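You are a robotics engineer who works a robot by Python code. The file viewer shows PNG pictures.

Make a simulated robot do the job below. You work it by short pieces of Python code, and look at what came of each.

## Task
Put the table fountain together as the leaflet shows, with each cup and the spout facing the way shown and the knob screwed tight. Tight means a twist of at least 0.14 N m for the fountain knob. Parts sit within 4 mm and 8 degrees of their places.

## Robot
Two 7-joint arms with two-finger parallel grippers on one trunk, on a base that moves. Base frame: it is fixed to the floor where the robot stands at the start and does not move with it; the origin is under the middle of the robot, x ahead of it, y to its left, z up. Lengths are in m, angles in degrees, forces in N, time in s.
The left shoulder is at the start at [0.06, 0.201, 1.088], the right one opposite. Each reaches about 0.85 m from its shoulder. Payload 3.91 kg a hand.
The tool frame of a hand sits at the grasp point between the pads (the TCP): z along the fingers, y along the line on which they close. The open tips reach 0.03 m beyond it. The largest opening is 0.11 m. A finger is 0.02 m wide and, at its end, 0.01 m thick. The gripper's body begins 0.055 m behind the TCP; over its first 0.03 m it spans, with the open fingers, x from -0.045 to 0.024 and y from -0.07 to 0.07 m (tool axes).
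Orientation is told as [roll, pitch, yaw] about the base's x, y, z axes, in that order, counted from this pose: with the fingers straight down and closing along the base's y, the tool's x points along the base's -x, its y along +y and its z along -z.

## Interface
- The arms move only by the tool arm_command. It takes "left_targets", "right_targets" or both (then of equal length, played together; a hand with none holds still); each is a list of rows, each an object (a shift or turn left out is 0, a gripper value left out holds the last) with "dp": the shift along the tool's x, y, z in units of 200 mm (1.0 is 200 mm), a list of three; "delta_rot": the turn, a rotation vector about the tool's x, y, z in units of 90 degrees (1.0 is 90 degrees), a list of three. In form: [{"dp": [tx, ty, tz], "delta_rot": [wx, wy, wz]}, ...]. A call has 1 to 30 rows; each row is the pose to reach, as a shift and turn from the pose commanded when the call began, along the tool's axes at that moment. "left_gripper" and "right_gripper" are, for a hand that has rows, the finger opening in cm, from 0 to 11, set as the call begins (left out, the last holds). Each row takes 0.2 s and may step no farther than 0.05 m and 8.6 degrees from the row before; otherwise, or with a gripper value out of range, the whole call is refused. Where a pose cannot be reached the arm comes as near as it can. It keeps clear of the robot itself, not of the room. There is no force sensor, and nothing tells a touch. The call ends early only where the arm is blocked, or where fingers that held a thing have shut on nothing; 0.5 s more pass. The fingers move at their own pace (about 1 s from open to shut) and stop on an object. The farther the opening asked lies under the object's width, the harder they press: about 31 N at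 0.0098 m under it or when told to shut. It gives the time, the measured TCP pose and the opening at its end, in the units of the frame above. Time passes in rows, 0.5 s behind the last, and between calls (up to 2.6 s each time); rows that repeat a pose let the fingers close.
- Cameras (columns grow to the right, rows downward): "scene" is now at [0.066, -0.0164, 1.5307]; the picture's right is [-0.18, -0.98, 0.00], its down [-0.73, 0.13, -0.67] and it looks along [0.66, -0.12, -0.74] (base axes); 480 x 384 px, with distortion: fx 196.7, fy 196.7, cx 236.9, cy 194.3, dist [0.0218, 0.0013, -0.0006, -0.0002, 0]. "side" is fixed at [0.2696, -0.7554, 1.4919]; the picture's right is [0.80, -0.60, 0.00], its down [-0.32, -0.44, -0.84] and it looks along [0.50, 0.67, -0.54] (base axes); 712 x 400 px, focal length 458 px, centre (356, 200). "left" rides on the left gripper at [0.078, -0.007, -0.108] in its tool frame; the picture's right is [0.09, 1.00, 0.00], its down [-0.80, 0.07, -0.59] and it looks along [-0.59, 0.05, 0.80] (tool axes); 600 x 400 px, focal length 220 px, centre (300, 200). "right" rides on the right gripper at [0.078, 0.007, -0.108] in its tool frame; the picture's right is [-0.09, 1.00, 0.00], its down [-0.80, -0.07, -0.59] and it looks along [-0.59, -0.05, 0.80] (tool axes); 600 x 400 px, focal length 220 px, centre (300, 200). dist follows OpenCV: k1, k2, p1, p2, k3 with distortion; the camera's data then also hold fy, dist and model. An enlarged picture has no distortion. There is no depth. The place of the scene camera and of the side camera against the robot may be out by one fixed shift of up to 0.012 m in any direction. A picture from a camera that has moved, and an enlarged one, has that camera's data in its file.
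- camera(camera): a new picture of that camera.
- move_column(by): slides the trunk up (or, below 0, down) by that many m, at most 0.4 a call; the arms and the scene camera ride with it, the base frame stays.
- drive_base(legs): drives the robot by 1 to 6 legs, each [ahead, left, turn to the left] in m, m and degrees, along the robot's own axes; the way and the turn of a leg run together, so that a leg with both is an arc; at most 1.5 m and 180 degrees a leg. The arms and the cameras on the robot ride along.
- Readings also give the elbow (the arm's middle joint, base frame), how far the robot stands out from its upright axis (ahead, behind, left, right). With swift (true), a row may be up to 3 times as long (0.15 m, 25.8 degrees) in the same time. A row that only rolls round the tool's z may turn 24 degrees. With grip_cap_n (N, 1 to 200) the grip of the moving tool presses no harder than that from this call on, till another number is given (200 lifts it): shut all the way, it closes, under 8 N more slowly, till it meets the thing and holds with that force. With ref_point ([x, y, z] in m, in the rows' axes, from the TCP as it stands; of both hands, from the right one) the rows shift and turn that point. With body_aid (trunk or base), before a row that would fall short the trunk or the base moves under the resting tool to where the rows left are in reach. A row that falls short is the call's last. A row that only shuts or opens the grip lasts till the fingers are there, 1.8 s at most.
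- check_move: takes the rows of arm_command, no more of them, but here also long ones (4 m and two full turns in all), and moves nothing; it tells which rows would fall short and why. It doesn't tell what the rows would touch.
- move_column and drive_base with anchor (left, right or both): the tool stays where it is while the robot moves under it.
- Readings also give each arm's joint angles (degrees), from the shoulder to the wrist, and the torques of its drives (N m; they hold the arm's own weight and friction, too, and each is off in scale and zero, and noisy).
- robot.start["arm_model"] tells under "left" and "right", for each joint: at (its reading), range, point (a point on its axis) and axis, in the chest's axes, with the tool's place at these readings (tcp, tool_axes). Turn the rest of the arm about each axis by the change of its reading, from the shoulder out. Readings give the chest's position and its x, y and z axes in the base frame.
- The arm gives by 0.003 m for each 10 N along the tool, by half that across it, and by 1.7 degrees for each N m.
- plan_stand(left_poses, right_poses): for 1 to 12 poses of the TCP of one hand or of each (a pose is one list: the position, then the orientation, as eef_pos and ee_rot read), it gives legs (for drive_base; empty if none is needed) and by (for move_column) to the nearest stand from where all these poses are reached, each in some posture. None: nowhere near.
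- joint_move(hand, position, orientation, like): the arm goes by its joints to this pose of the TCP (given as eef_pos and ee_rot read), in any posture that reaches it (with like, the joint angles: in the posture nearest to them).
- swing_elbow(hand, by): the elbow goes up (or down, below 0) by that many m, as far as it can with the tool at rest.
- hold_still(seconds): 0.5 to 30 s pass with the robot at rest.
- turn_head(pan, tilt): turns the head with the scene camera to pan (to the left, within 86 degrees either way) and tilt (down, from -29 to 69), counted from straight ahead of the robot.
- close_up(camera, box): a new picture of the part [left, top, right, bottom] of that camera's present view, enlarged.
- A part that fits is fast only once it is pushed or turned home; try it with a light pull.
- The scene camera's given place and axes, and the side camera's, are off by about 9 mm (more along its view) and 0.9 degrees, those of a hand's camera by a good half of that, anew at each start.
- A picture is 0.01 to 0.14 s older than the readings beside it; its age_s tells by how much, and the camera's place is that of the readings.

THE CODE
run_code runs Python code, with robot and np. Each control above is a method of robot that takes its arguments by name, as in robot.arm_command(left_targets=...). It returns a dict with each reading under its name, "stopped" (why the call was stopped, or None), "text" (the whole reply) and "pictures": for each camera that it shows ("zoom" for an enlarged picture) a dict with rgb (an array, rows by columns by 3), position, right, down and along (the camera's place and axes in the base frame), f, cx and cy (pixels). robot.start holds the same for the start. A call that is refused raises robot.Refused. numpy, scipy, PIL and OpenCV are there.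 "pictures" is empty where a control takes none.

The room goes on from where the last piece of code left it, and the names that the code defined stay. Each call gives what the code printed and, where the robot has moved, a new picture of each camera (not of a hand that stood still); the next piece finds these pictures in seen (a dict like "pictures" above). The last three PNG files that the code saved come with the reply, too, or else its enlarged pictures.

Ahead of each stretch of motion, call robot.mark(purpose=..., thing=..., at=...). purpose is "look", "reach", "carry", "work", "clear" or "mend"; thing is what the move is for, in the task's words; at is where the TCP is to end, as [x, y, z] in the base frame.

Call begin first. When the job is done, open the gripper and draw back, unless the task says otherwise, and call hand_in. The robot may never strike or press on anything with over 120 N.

Request:
begin()

```text
The code runs in /workdir/runs/start0.
clock: 0.0
left_eef_pos: [0.3923, 0.3984, 1.1399]
left_ee_rot: [0.0, 0.0, 0.0]
left_finger_gap: 0.1101
left_joint angles: [16.2, 5.7, 0.1, 89.1, -19.5, 80.0, -13.6]
left_joint torques: [-2.85, -8.51, 1.94, -6.08, 0.02, -0.06, 0.02]
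left_elbow: [0.0936, 0.3261, 1.4005]
right_eef_pos: [0.3725, -0.2452, 1.1909]
right_ee_rot: [0.0, -0.1, -0.1]
right_finger_gap: 0.1098
right_joint angles: [5.0, 1.2, 17.1, 94.8, -20.0, 88.5, 13.5]
right_joint torques: [-2.18, -6.72, 2.1, -5.76, -0.06, -0.01, 0.02]
right_elbow: [0.0682, -0.3177, 1.4056]
trunk travel left (down, up): [-0.532, 0.058]
robot x, y, heading: [-0.001, 0.0009, 0.1]
stands out: [0.437, 0.287, 0.468, 0.386]
chest position: [0.001, 0.0002, 1.0873]
chest axes: [[1.0, 0.0, -0.0012], [0.0, 1.0, -0.0002], [0.0012, 0.0002, 1.0]]
head pan, tilt: [-10.1, 47.8]
at 0 s; pictures: scene, right, left, side
```

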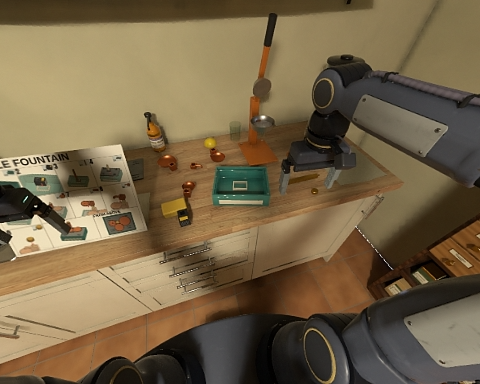

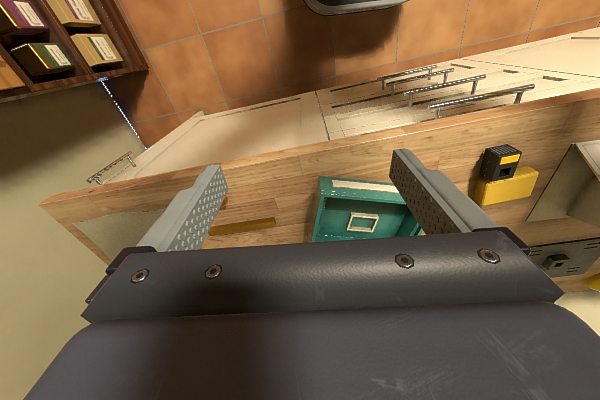

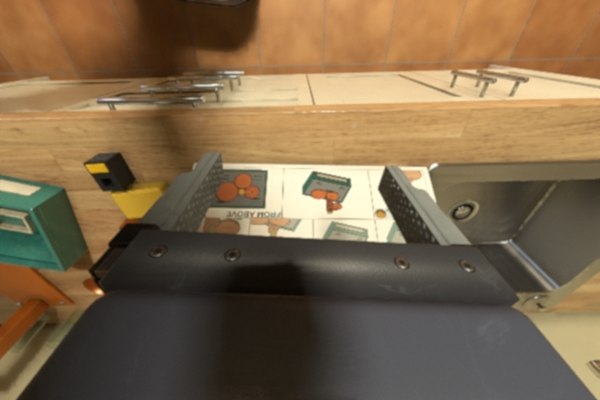

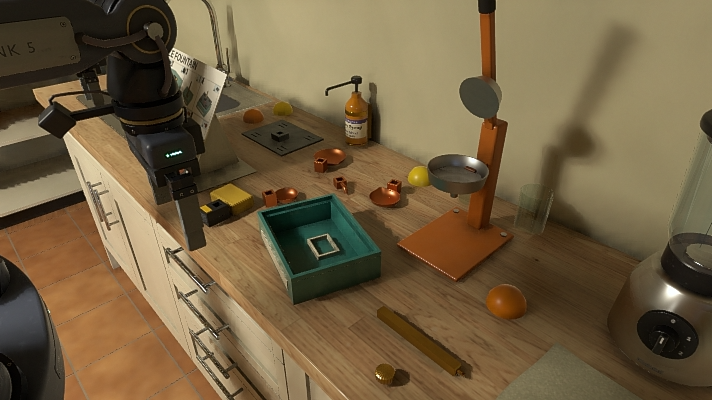

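```python
from PIL import Image
import json
def save(p,name,scale=1):
    im=Image.fromarray(np.asarray(p['rgb']).astype(np.uint8))
    if scale!=1: im=im.resize((int(im.width*scale),int(im.height*scale)),Image.LANCZOS)
    im.save(name)
print(robot.start.keys())
print(robot.start['arm_model'])
r=robot.close_up(camera='scene',box=[0,135,160,265])
print(r['text'])
z=r['pictures']['zoom']; print({k:(v if k!='rgb' else v.shape) for k,v in z.items()})
save(z,'leaf.png')
r=robot.close_up(camera='scene',box=[140,130,300,240]); save(r['pictures']['zoom'],'parts.png')
r=robot.close_up(camera='side',box=[180,100,440,320]); save(r['pictures']['zoom'],'parts2.png')
```

```text
dict_keys(['stopped', 'text', 'clock', 'left_eef_pos', 'left_ee_rot', 'left_finger_gap', 'left_joint angles', 'left_joint torques', 'left_elbow', 'right_eef_pos', 'right_ee_rot', 'right_finger_gap', 'right_joint angles', 'right_joint torques', 'right_elbow', 'trunk travel left (down, up)', 'robot x, y, heading', 'stands out', 'chest position', 'chest axes', 'head pan, tilt', 'pictures', 'arm_model'])
{'left': {'at': [16.23, 5.68, 0.05, 89.09, -19.54, 80.01, -13.64], 'range': [[-129.0, 129.0], [-84.0, 118.0], [-147.0, 147.0], [2.0, 152.0], [-164.0, 164.0], [-115.0, 115.0], [-172.0, 172.0]], 'point': [[0.0589, 0.146, -0.1509], [0.0587, 0.2011, 0.0003], [0.0682, 0.2383, 0.0942], [0.0905, 0.3252, 0.3132], [0.186, 0.3484, 0.296], [0.3891, 0.3977, 0.2594], [0.3892, 0.3977, 0.1894]], 'axis': [[-0.0011, 0.3427, 0.9395], [-0.2791, 0.902, -0.3293], [-0.094, -0.367, -0.9255], [-0.2783, 0.9022, -0.3295], [-0.9573, -0.2323, 0.1723], [-0.2358, 0.9718, 0.0], [-0.0011, -0.0003, 1.0]], 'slides': [False, False, False, False, False, False, False], 'tcp': [0.3894, 0.3977, 0.0544], 'tool_axes': [[-1.0, 0.0, -0.0011], [0.0, 1.0,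 0.0003], [0.0011, 0.0003, -1.0]]}, 'right': {'at': [4.99, 1.19, 17.08, 94.81, -19.95, 88.45, 13.53], 'range': [[-129.0, 129.0], [-84.0, 118.0], [-147.0, 147.0], [2.0, 152.0], [-164.0, 164.0], [-115.0, 115.0], [-172.0, 172.0]], 'point': [[0.0589, -0.1465, -0.1509], [0.0587, -0.2017, 0.0002], [0.0607, -0.2366, 0.0954], [0.0653, -0.3182, 0.3175], [0.1624, -0.2951, 0.315], [0.3687, -0.2459, 0.3098], [0.3689, -0.2459, 0.2398]], 'axis': [[0.0011, 0.3431, -0.9393], [0.0865, 0.9357, 0.3419], [0.0196, -0.3448, 0.9385], [-0.2098, 0.9164, 0.341], [0.9725, 0.2317, -0.0245], [-0.2318, 0.9728, -0.0001], [0.0025, 0.0005, -1.0]], 'slides': [False, False, False, False, False, False, False], 'tcp': [0.3692, -0.2458, 0.1048], 'tool_axes': [[-1.0, 0.0023, -0.0025], [0.0023, 1.0, 0.0005], [0.0025, 0.0005, -1.0]]}}
2.97 times; it has an f, cx and cy of its own
{'position': array([ 0.066 , -0.0164,  1.5307]), 'right': array([-1.757e-01, -9.844e-01,  5.000e-04]), 'down': array([-0.7298,  0.13  , -0.6712]), 'along': array([ 0.6607, -0.1183, -0.7413]), 'f': 584.2, 'cx': 694.1, 'cy': 174.9, 'age_s': 0.02, 'rgb': (384, 480, 3)}
at 0 s; pictures: leaf.png, parts.png, parts2.png
```

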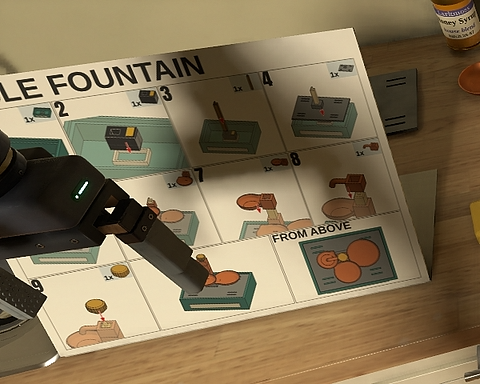

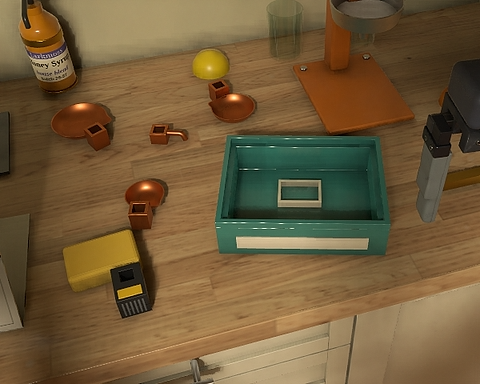

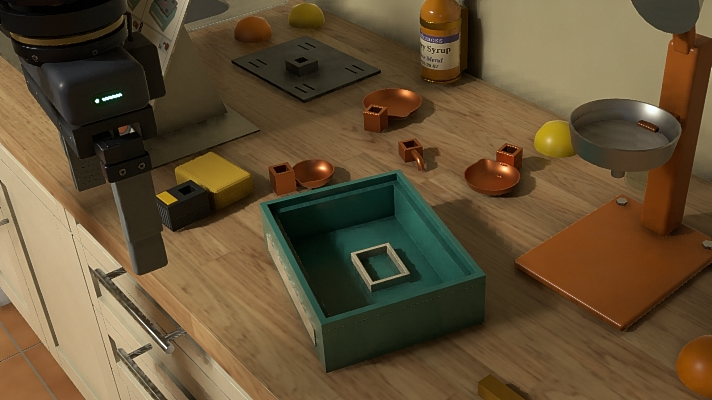

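```python
r=robot.close_up(camera='scene',box=[85,195,145,243]); save(r['pictures']['zoom'],'a.png',2)
r=robot.close_up(camera='scene',box=[55,150,135,214]); save(r['pictures']['zoom'],'b.png',2)
r=robot.close_up(camera='scene',box=[0,155,75,215]); save(r['pictures']['zoom'],'c.png',2)
```

```text
at 0 s; pictures: a.png, b.png, c.png
```

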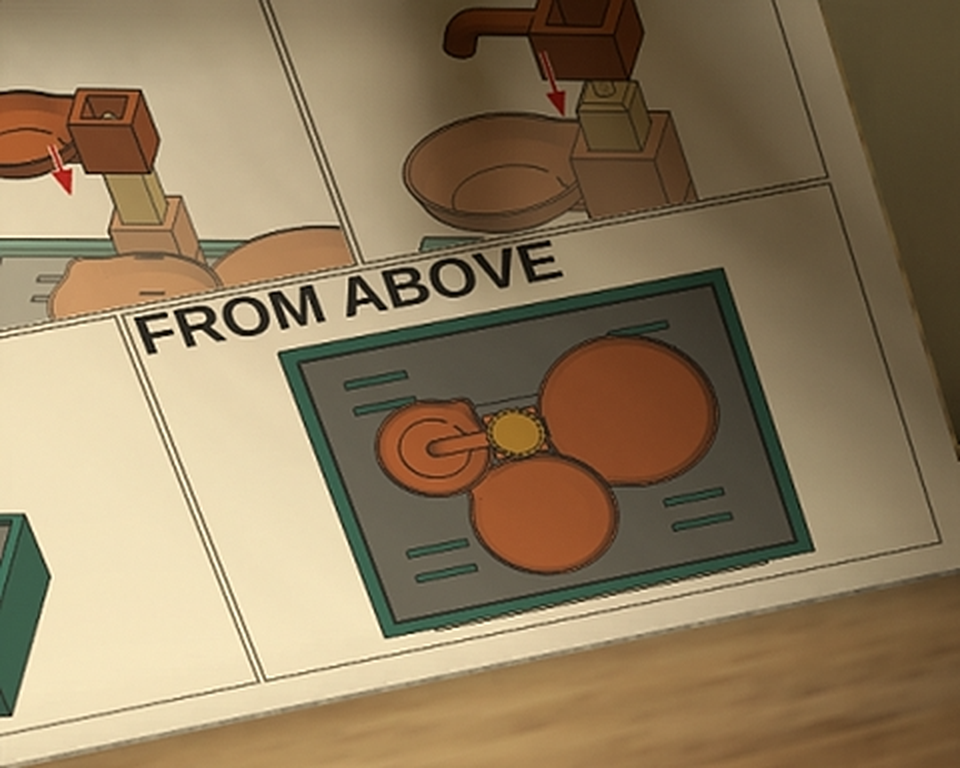

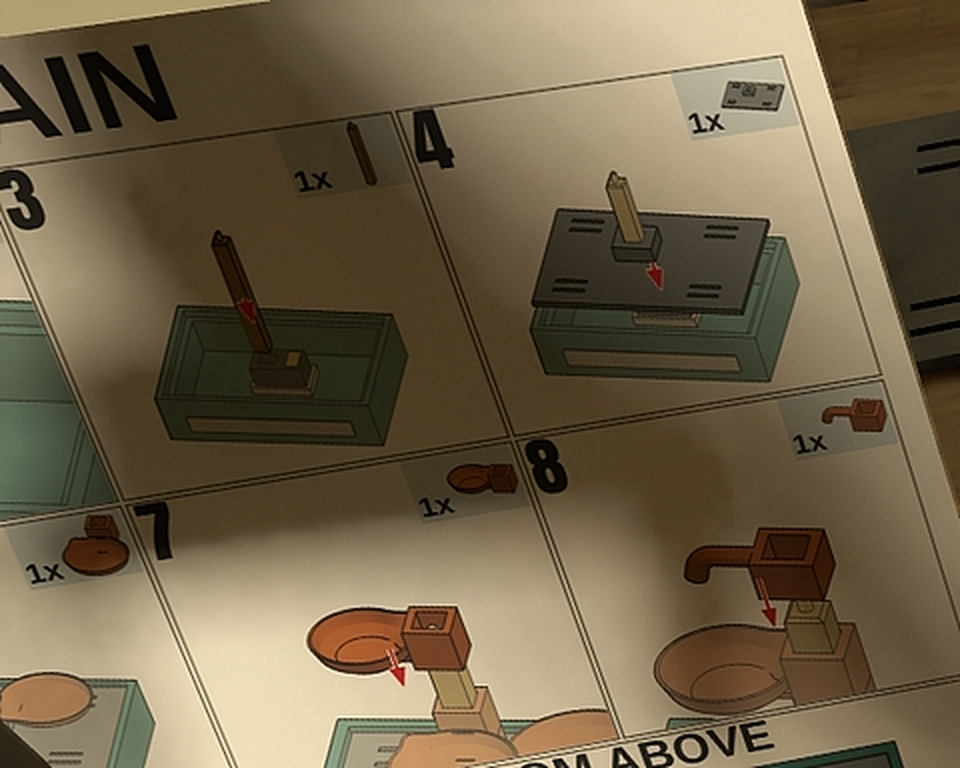

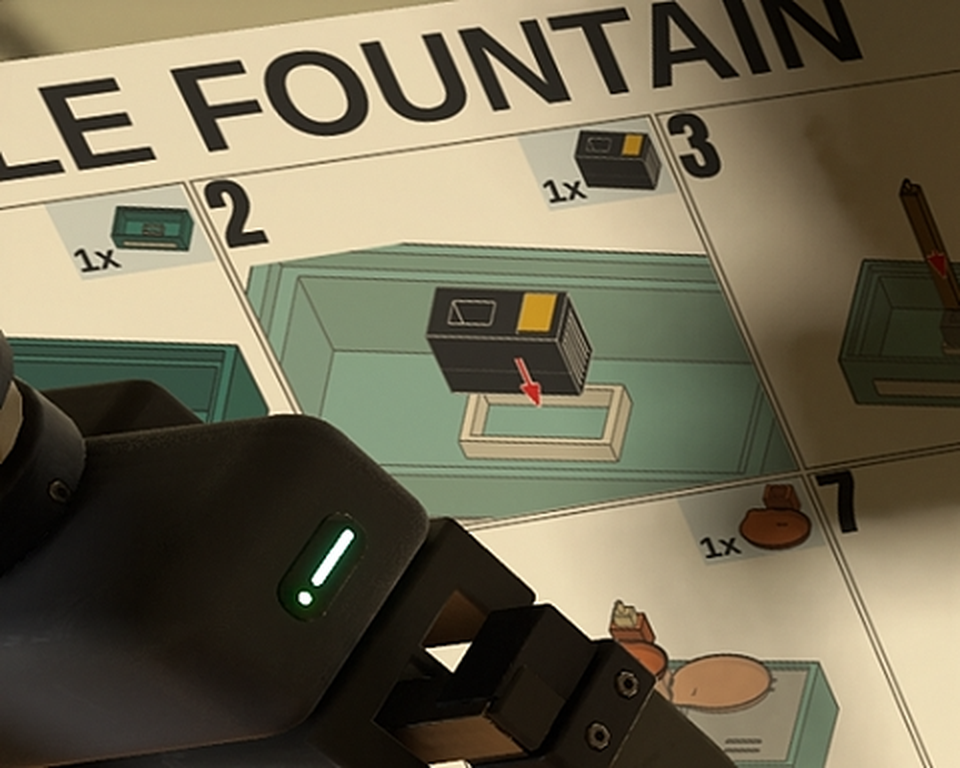

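```python
r=robot.close_up(camera='left',box=[195,155,295,225]); z=r['pictures']['zoom']; Image.fromarray(z['rgb']).rotate(180).resize((1200,800),Image.LANCZOS).save('a.png')
r=robot.close_up(camera='left',box=[280,155,380,225]); z=r['pictures']['zoom']; Image.fromarray(z['rgb']).rotate(180).resize((1200,800),Image.LANCZOS).save('b.png')
r=robot.close_up(camera='scene',box=[10,205,100,265]); save(r['pictures']['zoom'],'c.png',2)
```

```text
at 0 s; pictures: a.png, b.png, c.png
```

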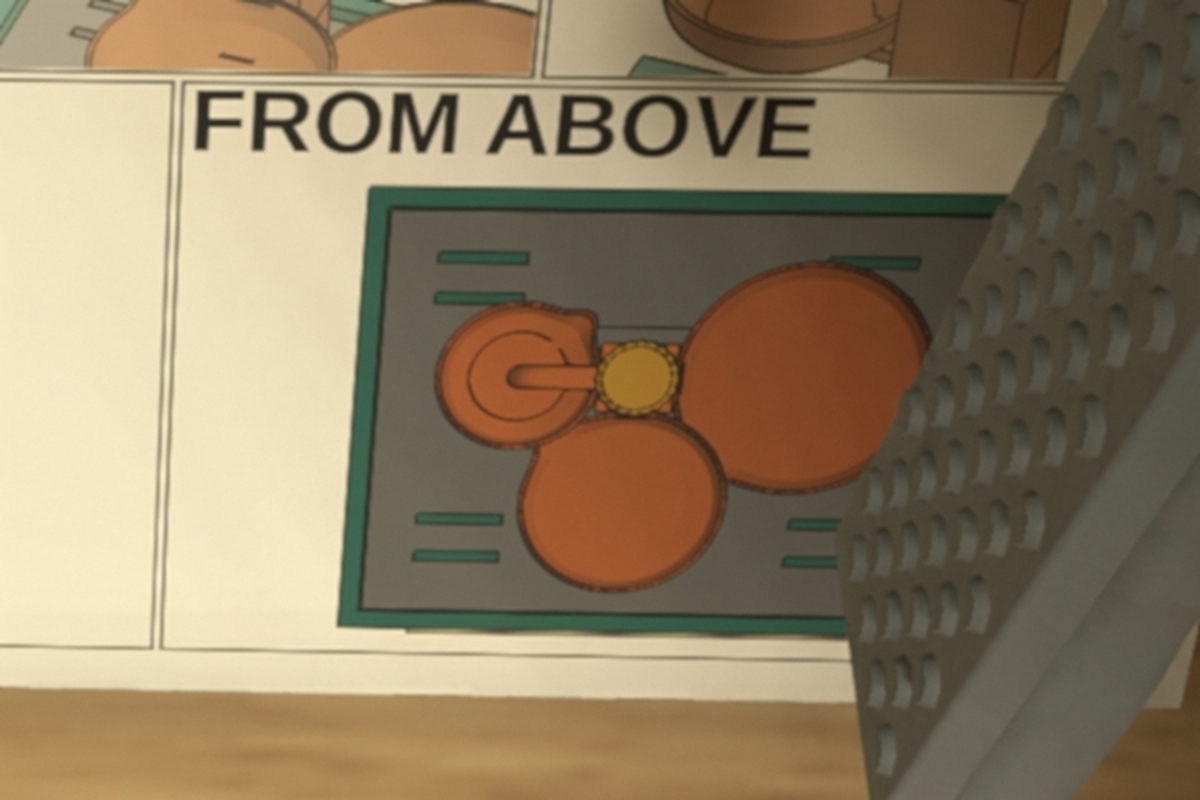

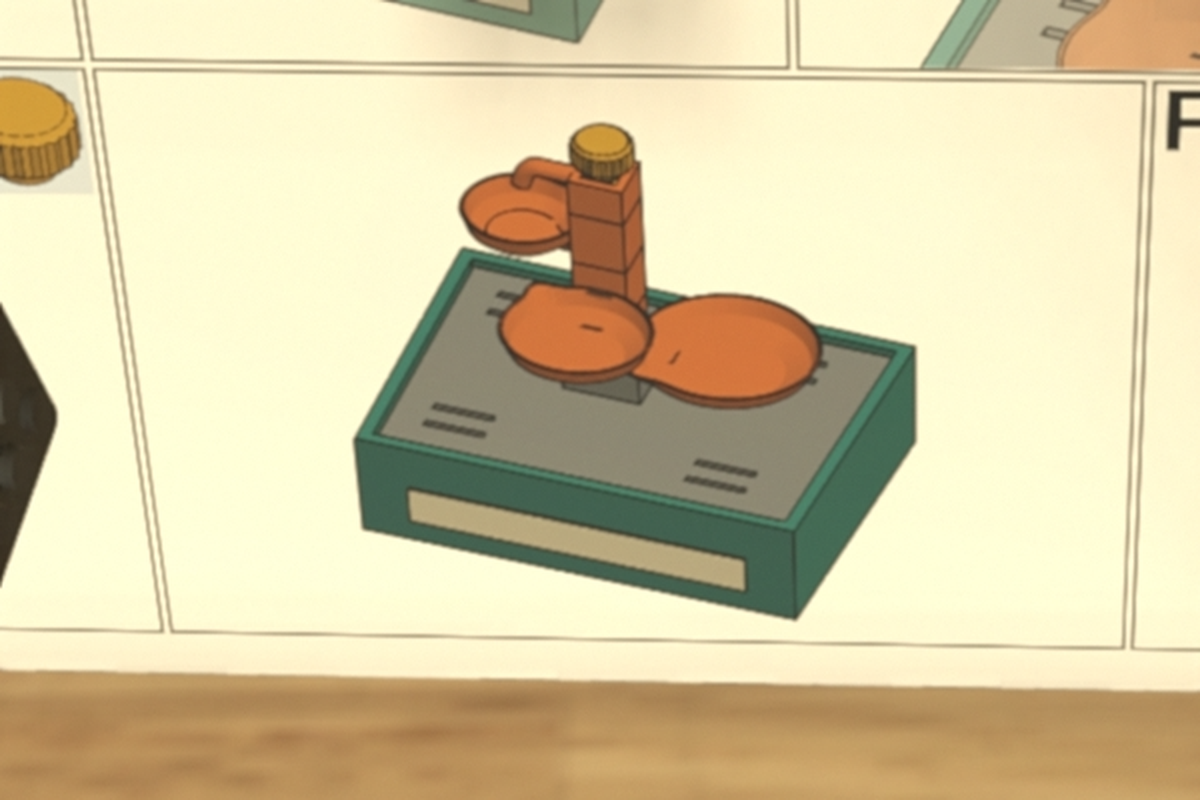

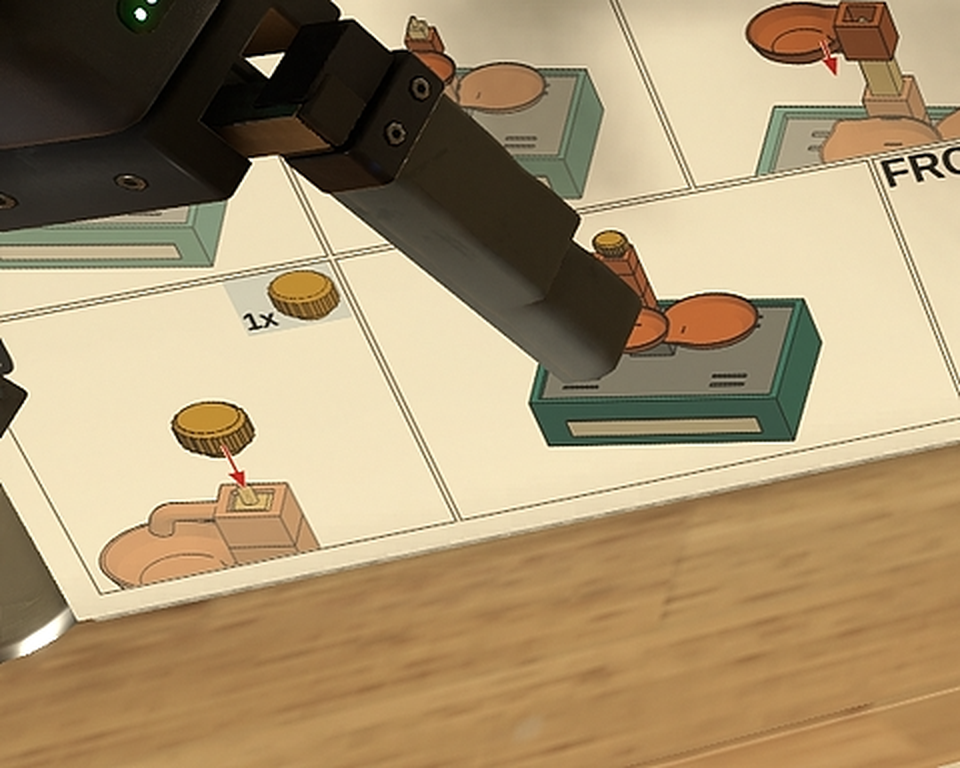

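```python
r=robot.close_up(camera='left',box=[290,190,410,260]); z=r['pictures']['zoom']; Image.fromarray(z['rgb']).rotate(180).resize((1200,800),Image.LANCZOS).save('a.png')
r=robot.close_up(camera='scene',box=[150,140,235,208]); save(r['pictures']['zoom'],'b.png',2)
r=robot.close_up(camera='scene',box=[200,150,280,214]); save(r['pictures']['zoom'],'c.png',2)
for k,p in robot.start['pictures'].items():
    print(k,{a:(v if a!='rgb' else v.shape) for a,v in p.items()})
```

```text
scene {'position': array([ 0.066 , -0.0164,  1.5307]), 'right': array([-1.757e-01, -9.844e-01,  5.000e-04]), 'down': array([-0.7298,  0.13  , -0.6712]), 'along': array([ 0.6607, -0.1183, -0.7413]), 'f': 196.7, 'cx': 236.9, 'cy': 194.3, 'fy': 196.7, 'dist': array([ 0.0218,  0.0013, -0.0006, -0.0002,  0.    ]), 'model': 'radial', 'age_s': 0.02, 'rgb': (384, 480, 3)}
right {'position': array([ 0.2952, -0.2383,  1.2983]), 'right': array([0.0905, 0.9959, 0.    ]), 'down': array([ 0.801 , -0.0728,  0.5942]), 'along': array([ 0.5918, -0.0538, -0.8043]), 'f': 220.2, 'cx': 300.0, 'cy': 200.0, 'age_s': 0.041, 'rgb': (400, 600, 3)}
left {'position': array([0.315 , 0.3916, 1.2487]), 'right': array([-0.0889,  0.996 , -0.0011]), 'down': array([0.802 , 0.0723, 0.5929]), 'along': array([ 0.5906,  0.0518, -0.8053]), 'f': 220.2, 'cx': 300.0, 'cy': 200.0, 'age_s': 0.018, 'rgb': (400, 600, 3)}
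side {'position': array([ 0.2696, -0.7554,  1.4919]), 'right': array([ 0.8036, -0.5952,  0.    ]), 'down': array([-0.3231, -0.4362, -0.8398]), 'along': array([ 0.4999,  0.6749, -0.5428]), 'f': 458.1, 'cx': 356.0, 'cy': 200.0, 'age_s': 0.033, 'rgb': (400, 712, 3)}
at 0 s; pictures: a.png, b.png, c.png
```

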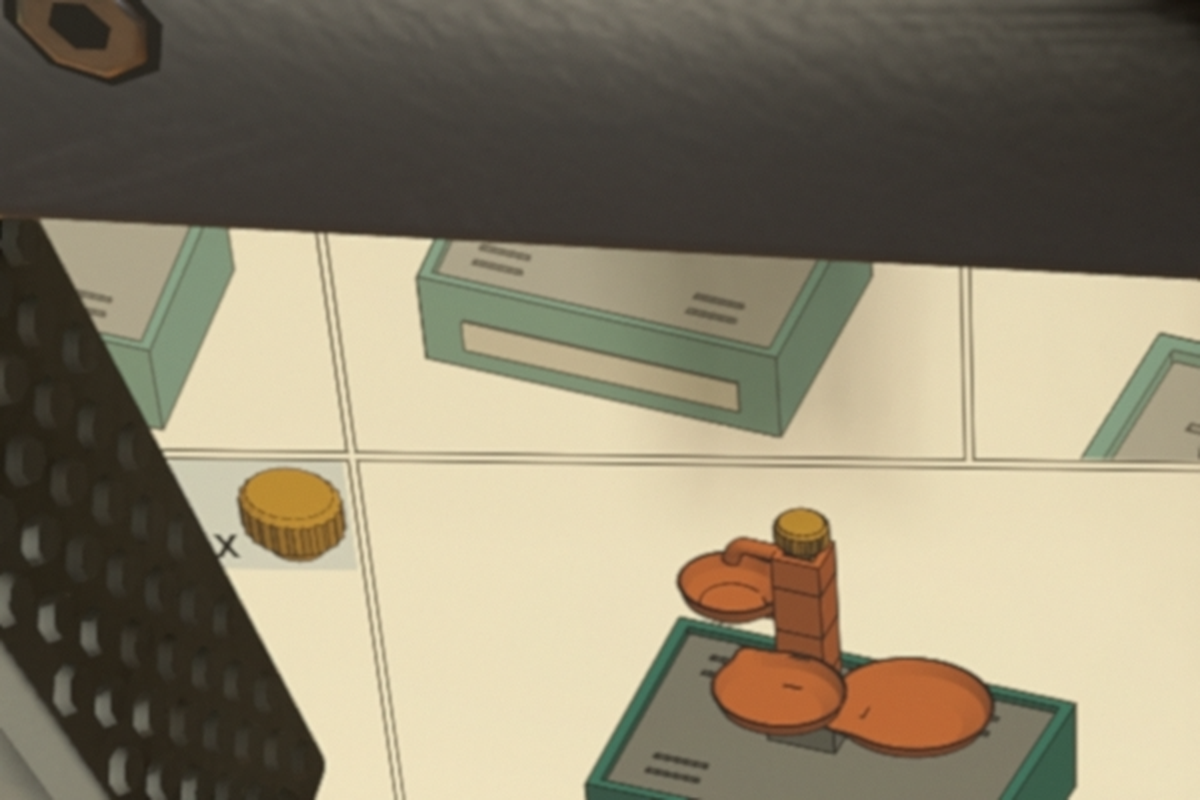

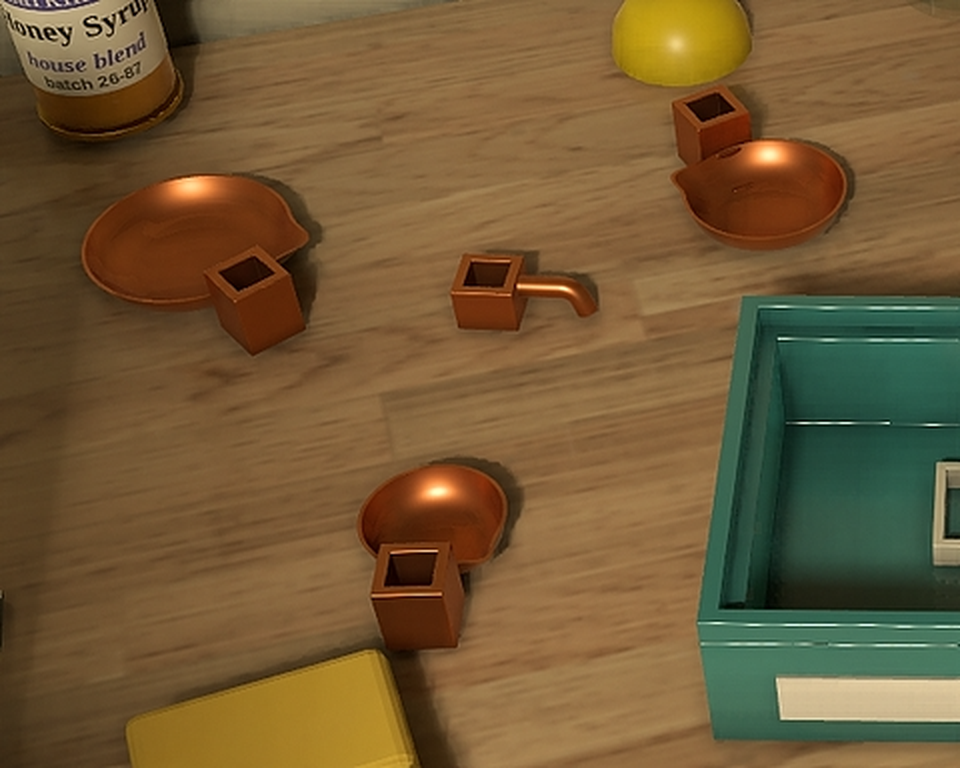

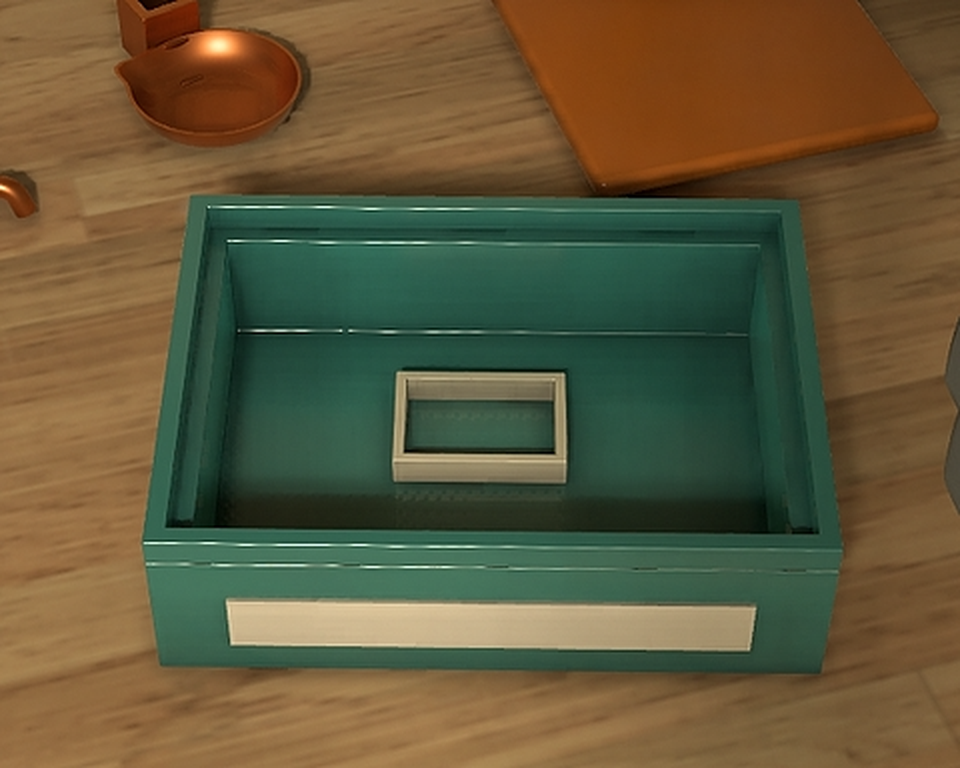

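```python
from scipy.spatial.transform import Rotation as Rot
from PIL import ImageDraw
import cv2, pickle
PICS={}
STATE=dict(robot.start)
R0=np.array([[-1,0,0],[0,1,0],[0,0,-1.]])
def rpy2R(rpy): return Rot.from_euler('xyz',rpy,degrees=True).as_matrix()@R0
def R2rpy(R): return Rot.from_matrix(R@R0.T).as_euler('xyz',degrees=True)
def Z(cam,box,name,scale=2,gain=1.0,grid=False):
    r=robot.close_up(camera=cam,box=[int(round(b)) for b in box]); p=dict(r['pictures']['zoom'])
    im=Image.fromarray(p['rgb']).resize((int(p['rgb'].shape[1]*scale),int(p['rgb'].shape[0]*scale)),Image.BICUBIC)
    p['f']*=scale; p['cx']*=scale; p['cy']*=scale; p['cam']=cam
    p['rgb']=np.array(im)
    p['state']={k:v for k,v in STATE.items() if k not in('pictures','text','arm_model')}
    PICS[name]=p
    a=p['rgb'].astype(float)/255
    if gain!=1: a=a**(1/gain)
    im=Image.fromarray((a*255).astype(np.uint8))
    im.save(name+'.png')
    return p
def ray(p,uv):
    if isinstance(p,str): p=PICS[p]
    d=p['right']*(uv[0]-p['cx'])/p['f']+p['down']*(uv[1]-p['cy'])/p['f']+p['along']
    return np.array(p['position']),d/np.linalg.norm(d)
def tri(obs):
    A=np.zeros((3,3));b=np.zeros(3);rs=[ray(p,uv) for p,uv in obs]
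    for o,d in rs:
        M=np.eye(3)-np.outer(d,d);A+=M;b+=M@o
    x=np.linalg.solve(A,b)
    return x,[np.linalg.norm(np.cross(x-o,d)) for o,d in rs]
def onz(p,uv,z):
    o,d=ray(p,uv); return o+d*(z-o[2])/d[2]
np.set_printoptions(precision=4,suppress=True)
Z('scene',[200,150,280,214],'sc_basin')
Z('side',[230,185,410,305],'sd_basin',gain=1.4)
Z('right',[300,165,435,255],'r_basin',gain=1.4)
for k in PICS: print(k,PICS[k]['rgb'].shape,PICS[k]['f'],PICS[k]['cx'],PICS[k]['cy'])
print(robot.camera(camera='side').keys())
```

```text
sc_basin (768, 960, 3) 2362.0 442.6 531.4
sd_basin (800, 1424, 3) 3053.6 952.0 100.0
r_basin (800, 1200, 3) 1957.8 0.0 311.2
dict_keys(['stopped', 'text', 'taken', 'pictures'])
at 0 s; pictures: sc_basin.png, sd_basin.png, r_basin.png
```

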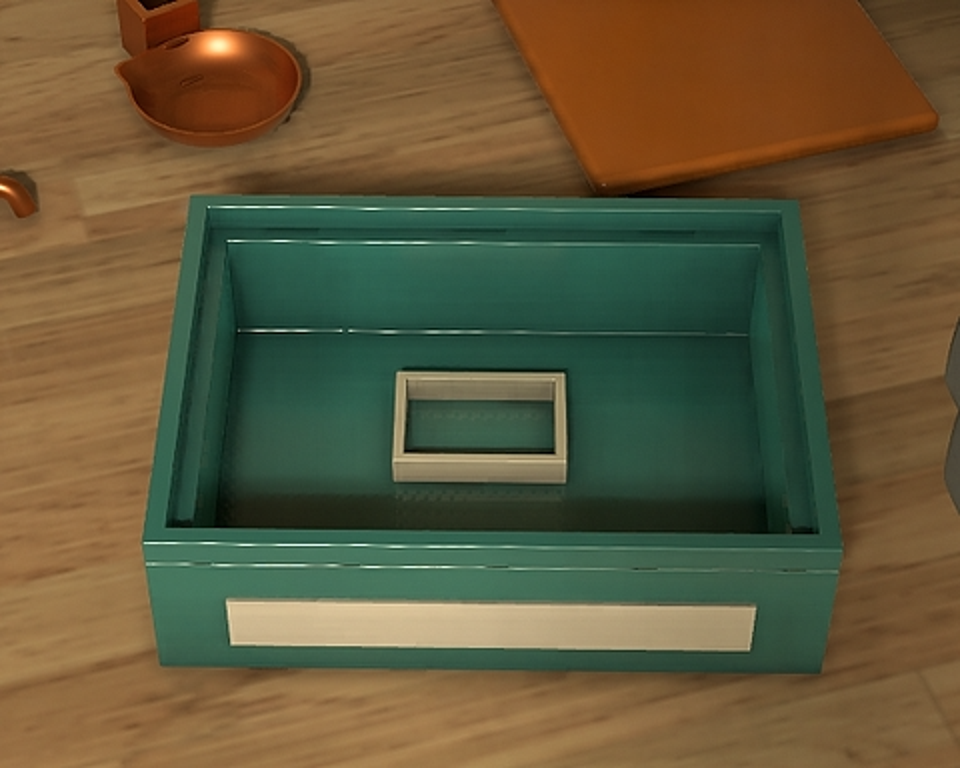

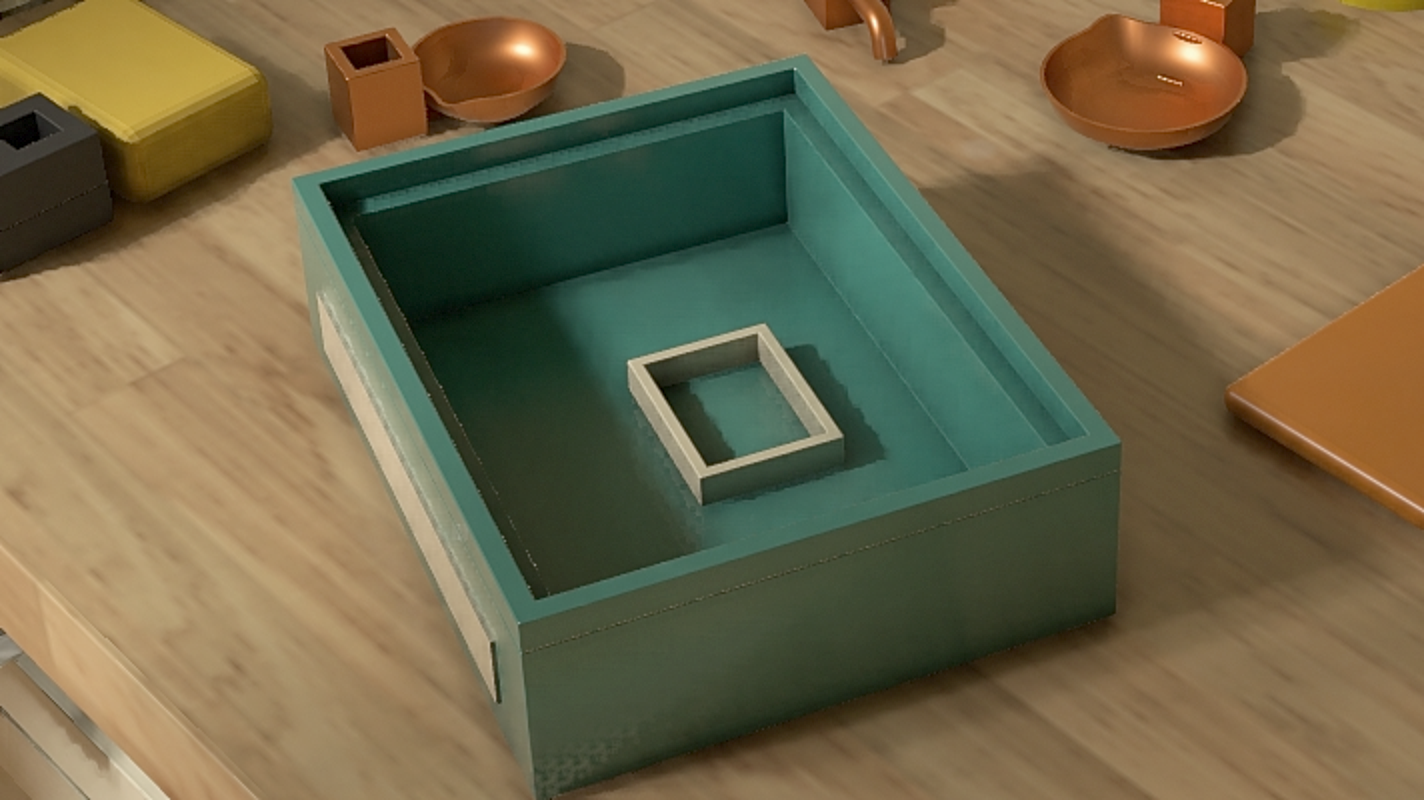

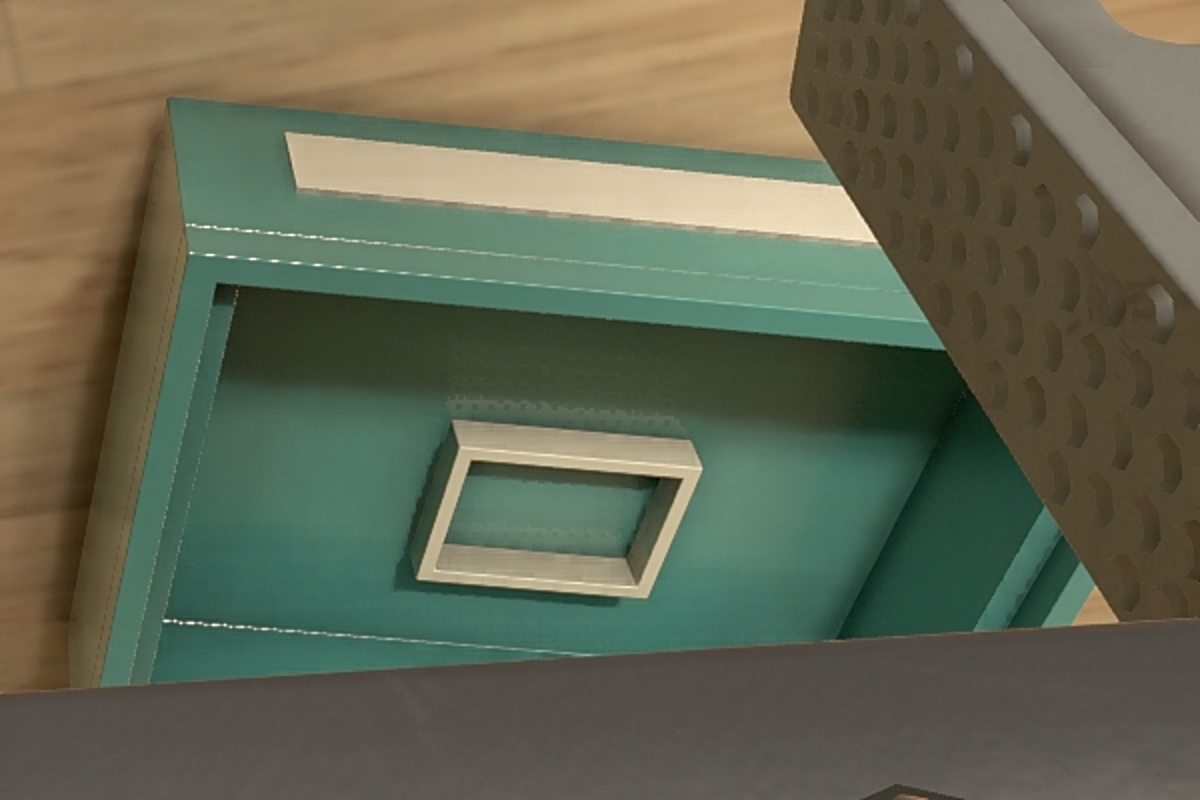

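```python
P={'bFL':[('sc_basin',(143,543)),('sd_basin',(293,179))],
'bFR':[('sc_basin',(842,550)),('sd_basin',(520,625)),('r_basin',(189,253))],
'bBL':[('sc_basin',(191,196)),('sd_basin',(806,55))],
'bBR':[('sc_basin',(799,200)),('sd_basin',(1121,441))],
'bFRb':[('sc_basin',(821,673)),('r_basin',(168,97))],
'fFL':[('sc_basin',(393,461)),('sd_basin',(628,361)),('r_basin',(702,468))],
'fFR':[('sc_basin',(567,462)),('sd_basin',(701,479)),('r_basin',(459,447))],
'fBL':[('sc_basin',(396,371)),('sd_basin',(765,324)),('r_basin',(648,598))],
'fBR':[('sc_basin',(566,372)),('sd_basin',(844,436)),('r_basin',(416,579))],
}
for k,v in P.items(): print(k,*tri(v))
Z('scene',[150,180,220,236],'sc_pump',gain=1.5)
Z('side',[180,175,310,248],'sd_pump',gain=1.7)
Z('right',[455,135,555,202],'r_pump',gain=1.7)
```

```text
bFL [ 0.5721 -0.0121  0.967 ] [np.float64(0.006136106003374859), np.float64(0.0061361060033750334)]
bFR [ 0.5283 -0.2258  0.9677] [np.float64(0.007616213237762457), np.float64(0.0069602335828930235), np.float64(0.005541953400491052)]
bBL [ 0.7397 -0.045   0.9666] [np.float64(0.006441265784857892), np.float64(0.006441265784857968)]
bBR [ 0.6952 -0.2628  0.9692] [np.float64(0.006642166316018812), np.float64(0.006642166316018738)]
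bFRb [ 0.5112 -0.2209  0.9361] [np.float64(0.002438420832939444), np.float64(0.0024384208329394554)]
fFL [ 0.634  -0.0983  0.9248] [np.float64(0.0065992826840203305), np.float64(0.007849513694910683), np.float64(0.006451217101293358)]
fFR [ 0.6225 -0.1588  0.9243] [np.float64(0.007098435879147873), np.float64(0.007711931957754145), np.float64(0.005948959303356162)]
fBL [ 0.6788 -0.1069  0.9245] [np.float64(0.006824808760451006), np.float64(0.008310244392006642), np.float64(0.006361168121685107)]
fBR [ 0.6668 -0.1679  0.9248] [np.float64(0.007066973780474199), np.float64(0.007741573057257217), np.float64(0.005823336360571508)]
at 0 s; pictures: sc_pump.png, sd_pump.png, r_pump.png
```

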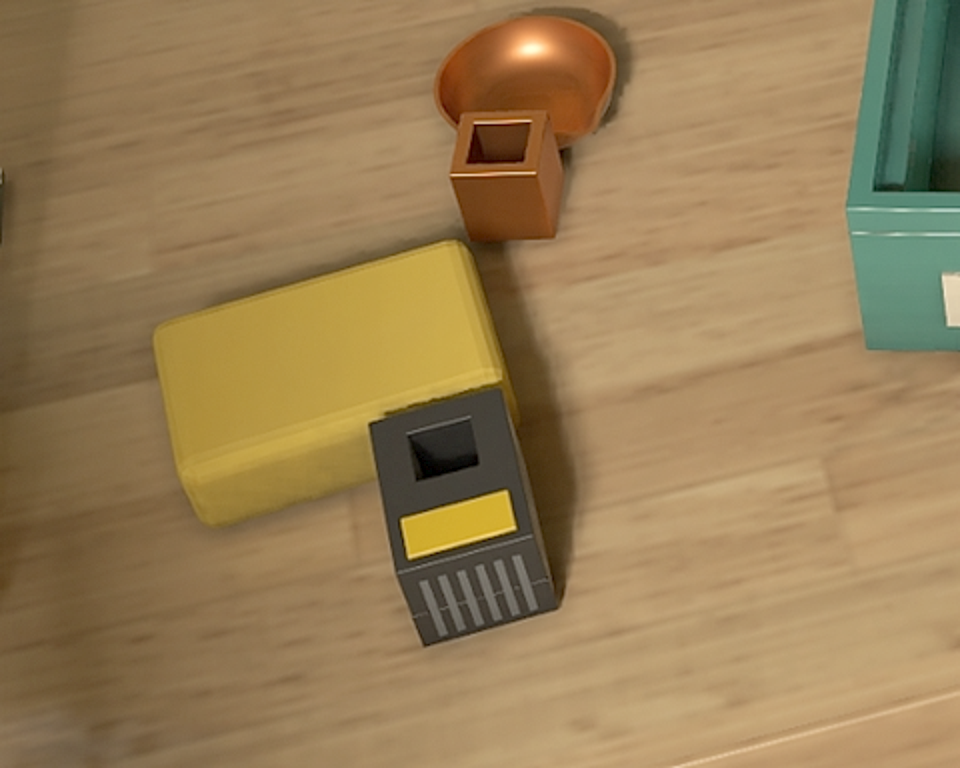

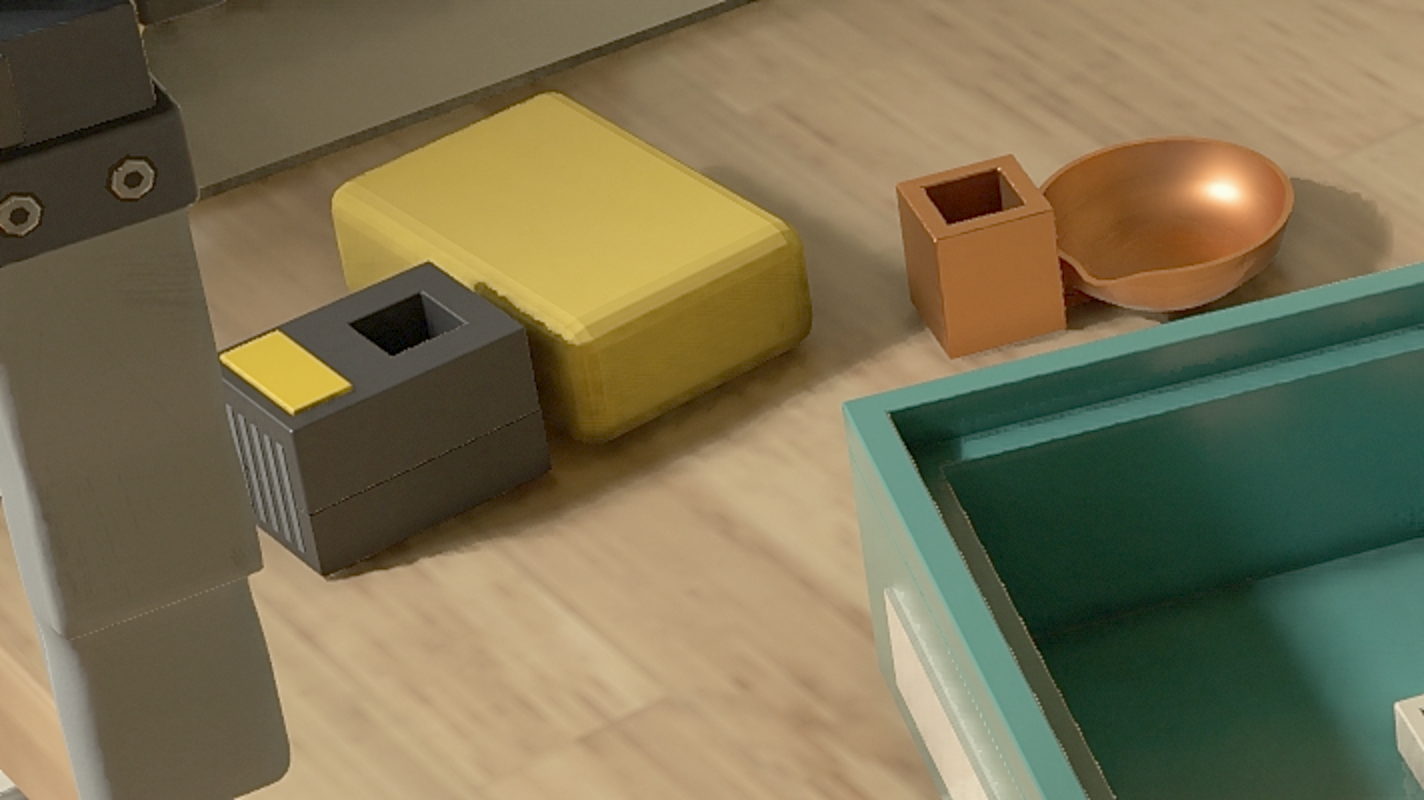

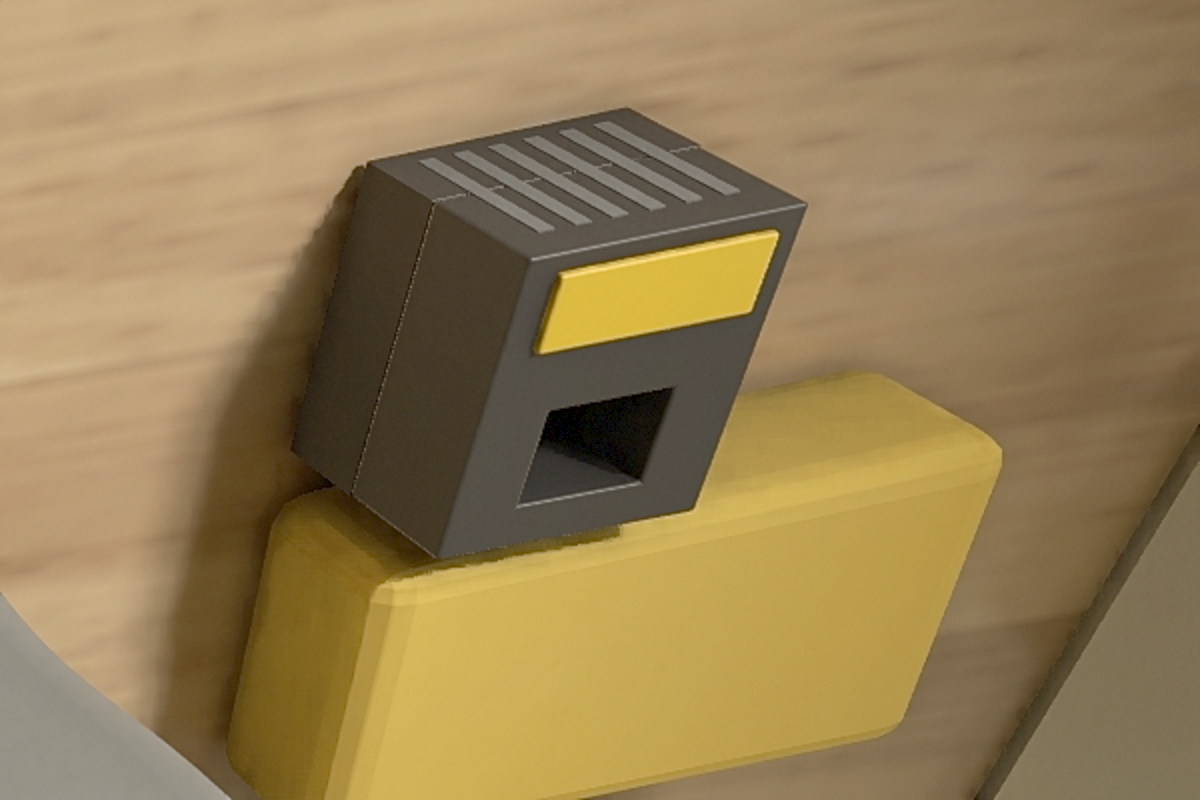

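```python
Z('side',[225,105,345,173],'sd_plate',gain=1.7)
Z('side',[340,295,510,392],'sd_riser',gain=1.5)
Z('scene',[275,150,350,210],'sc_riser',gain=1.5)
```

```text
at 0 s; pictures: sd_plate.png, sd_riser.png, sc_riser.png
```

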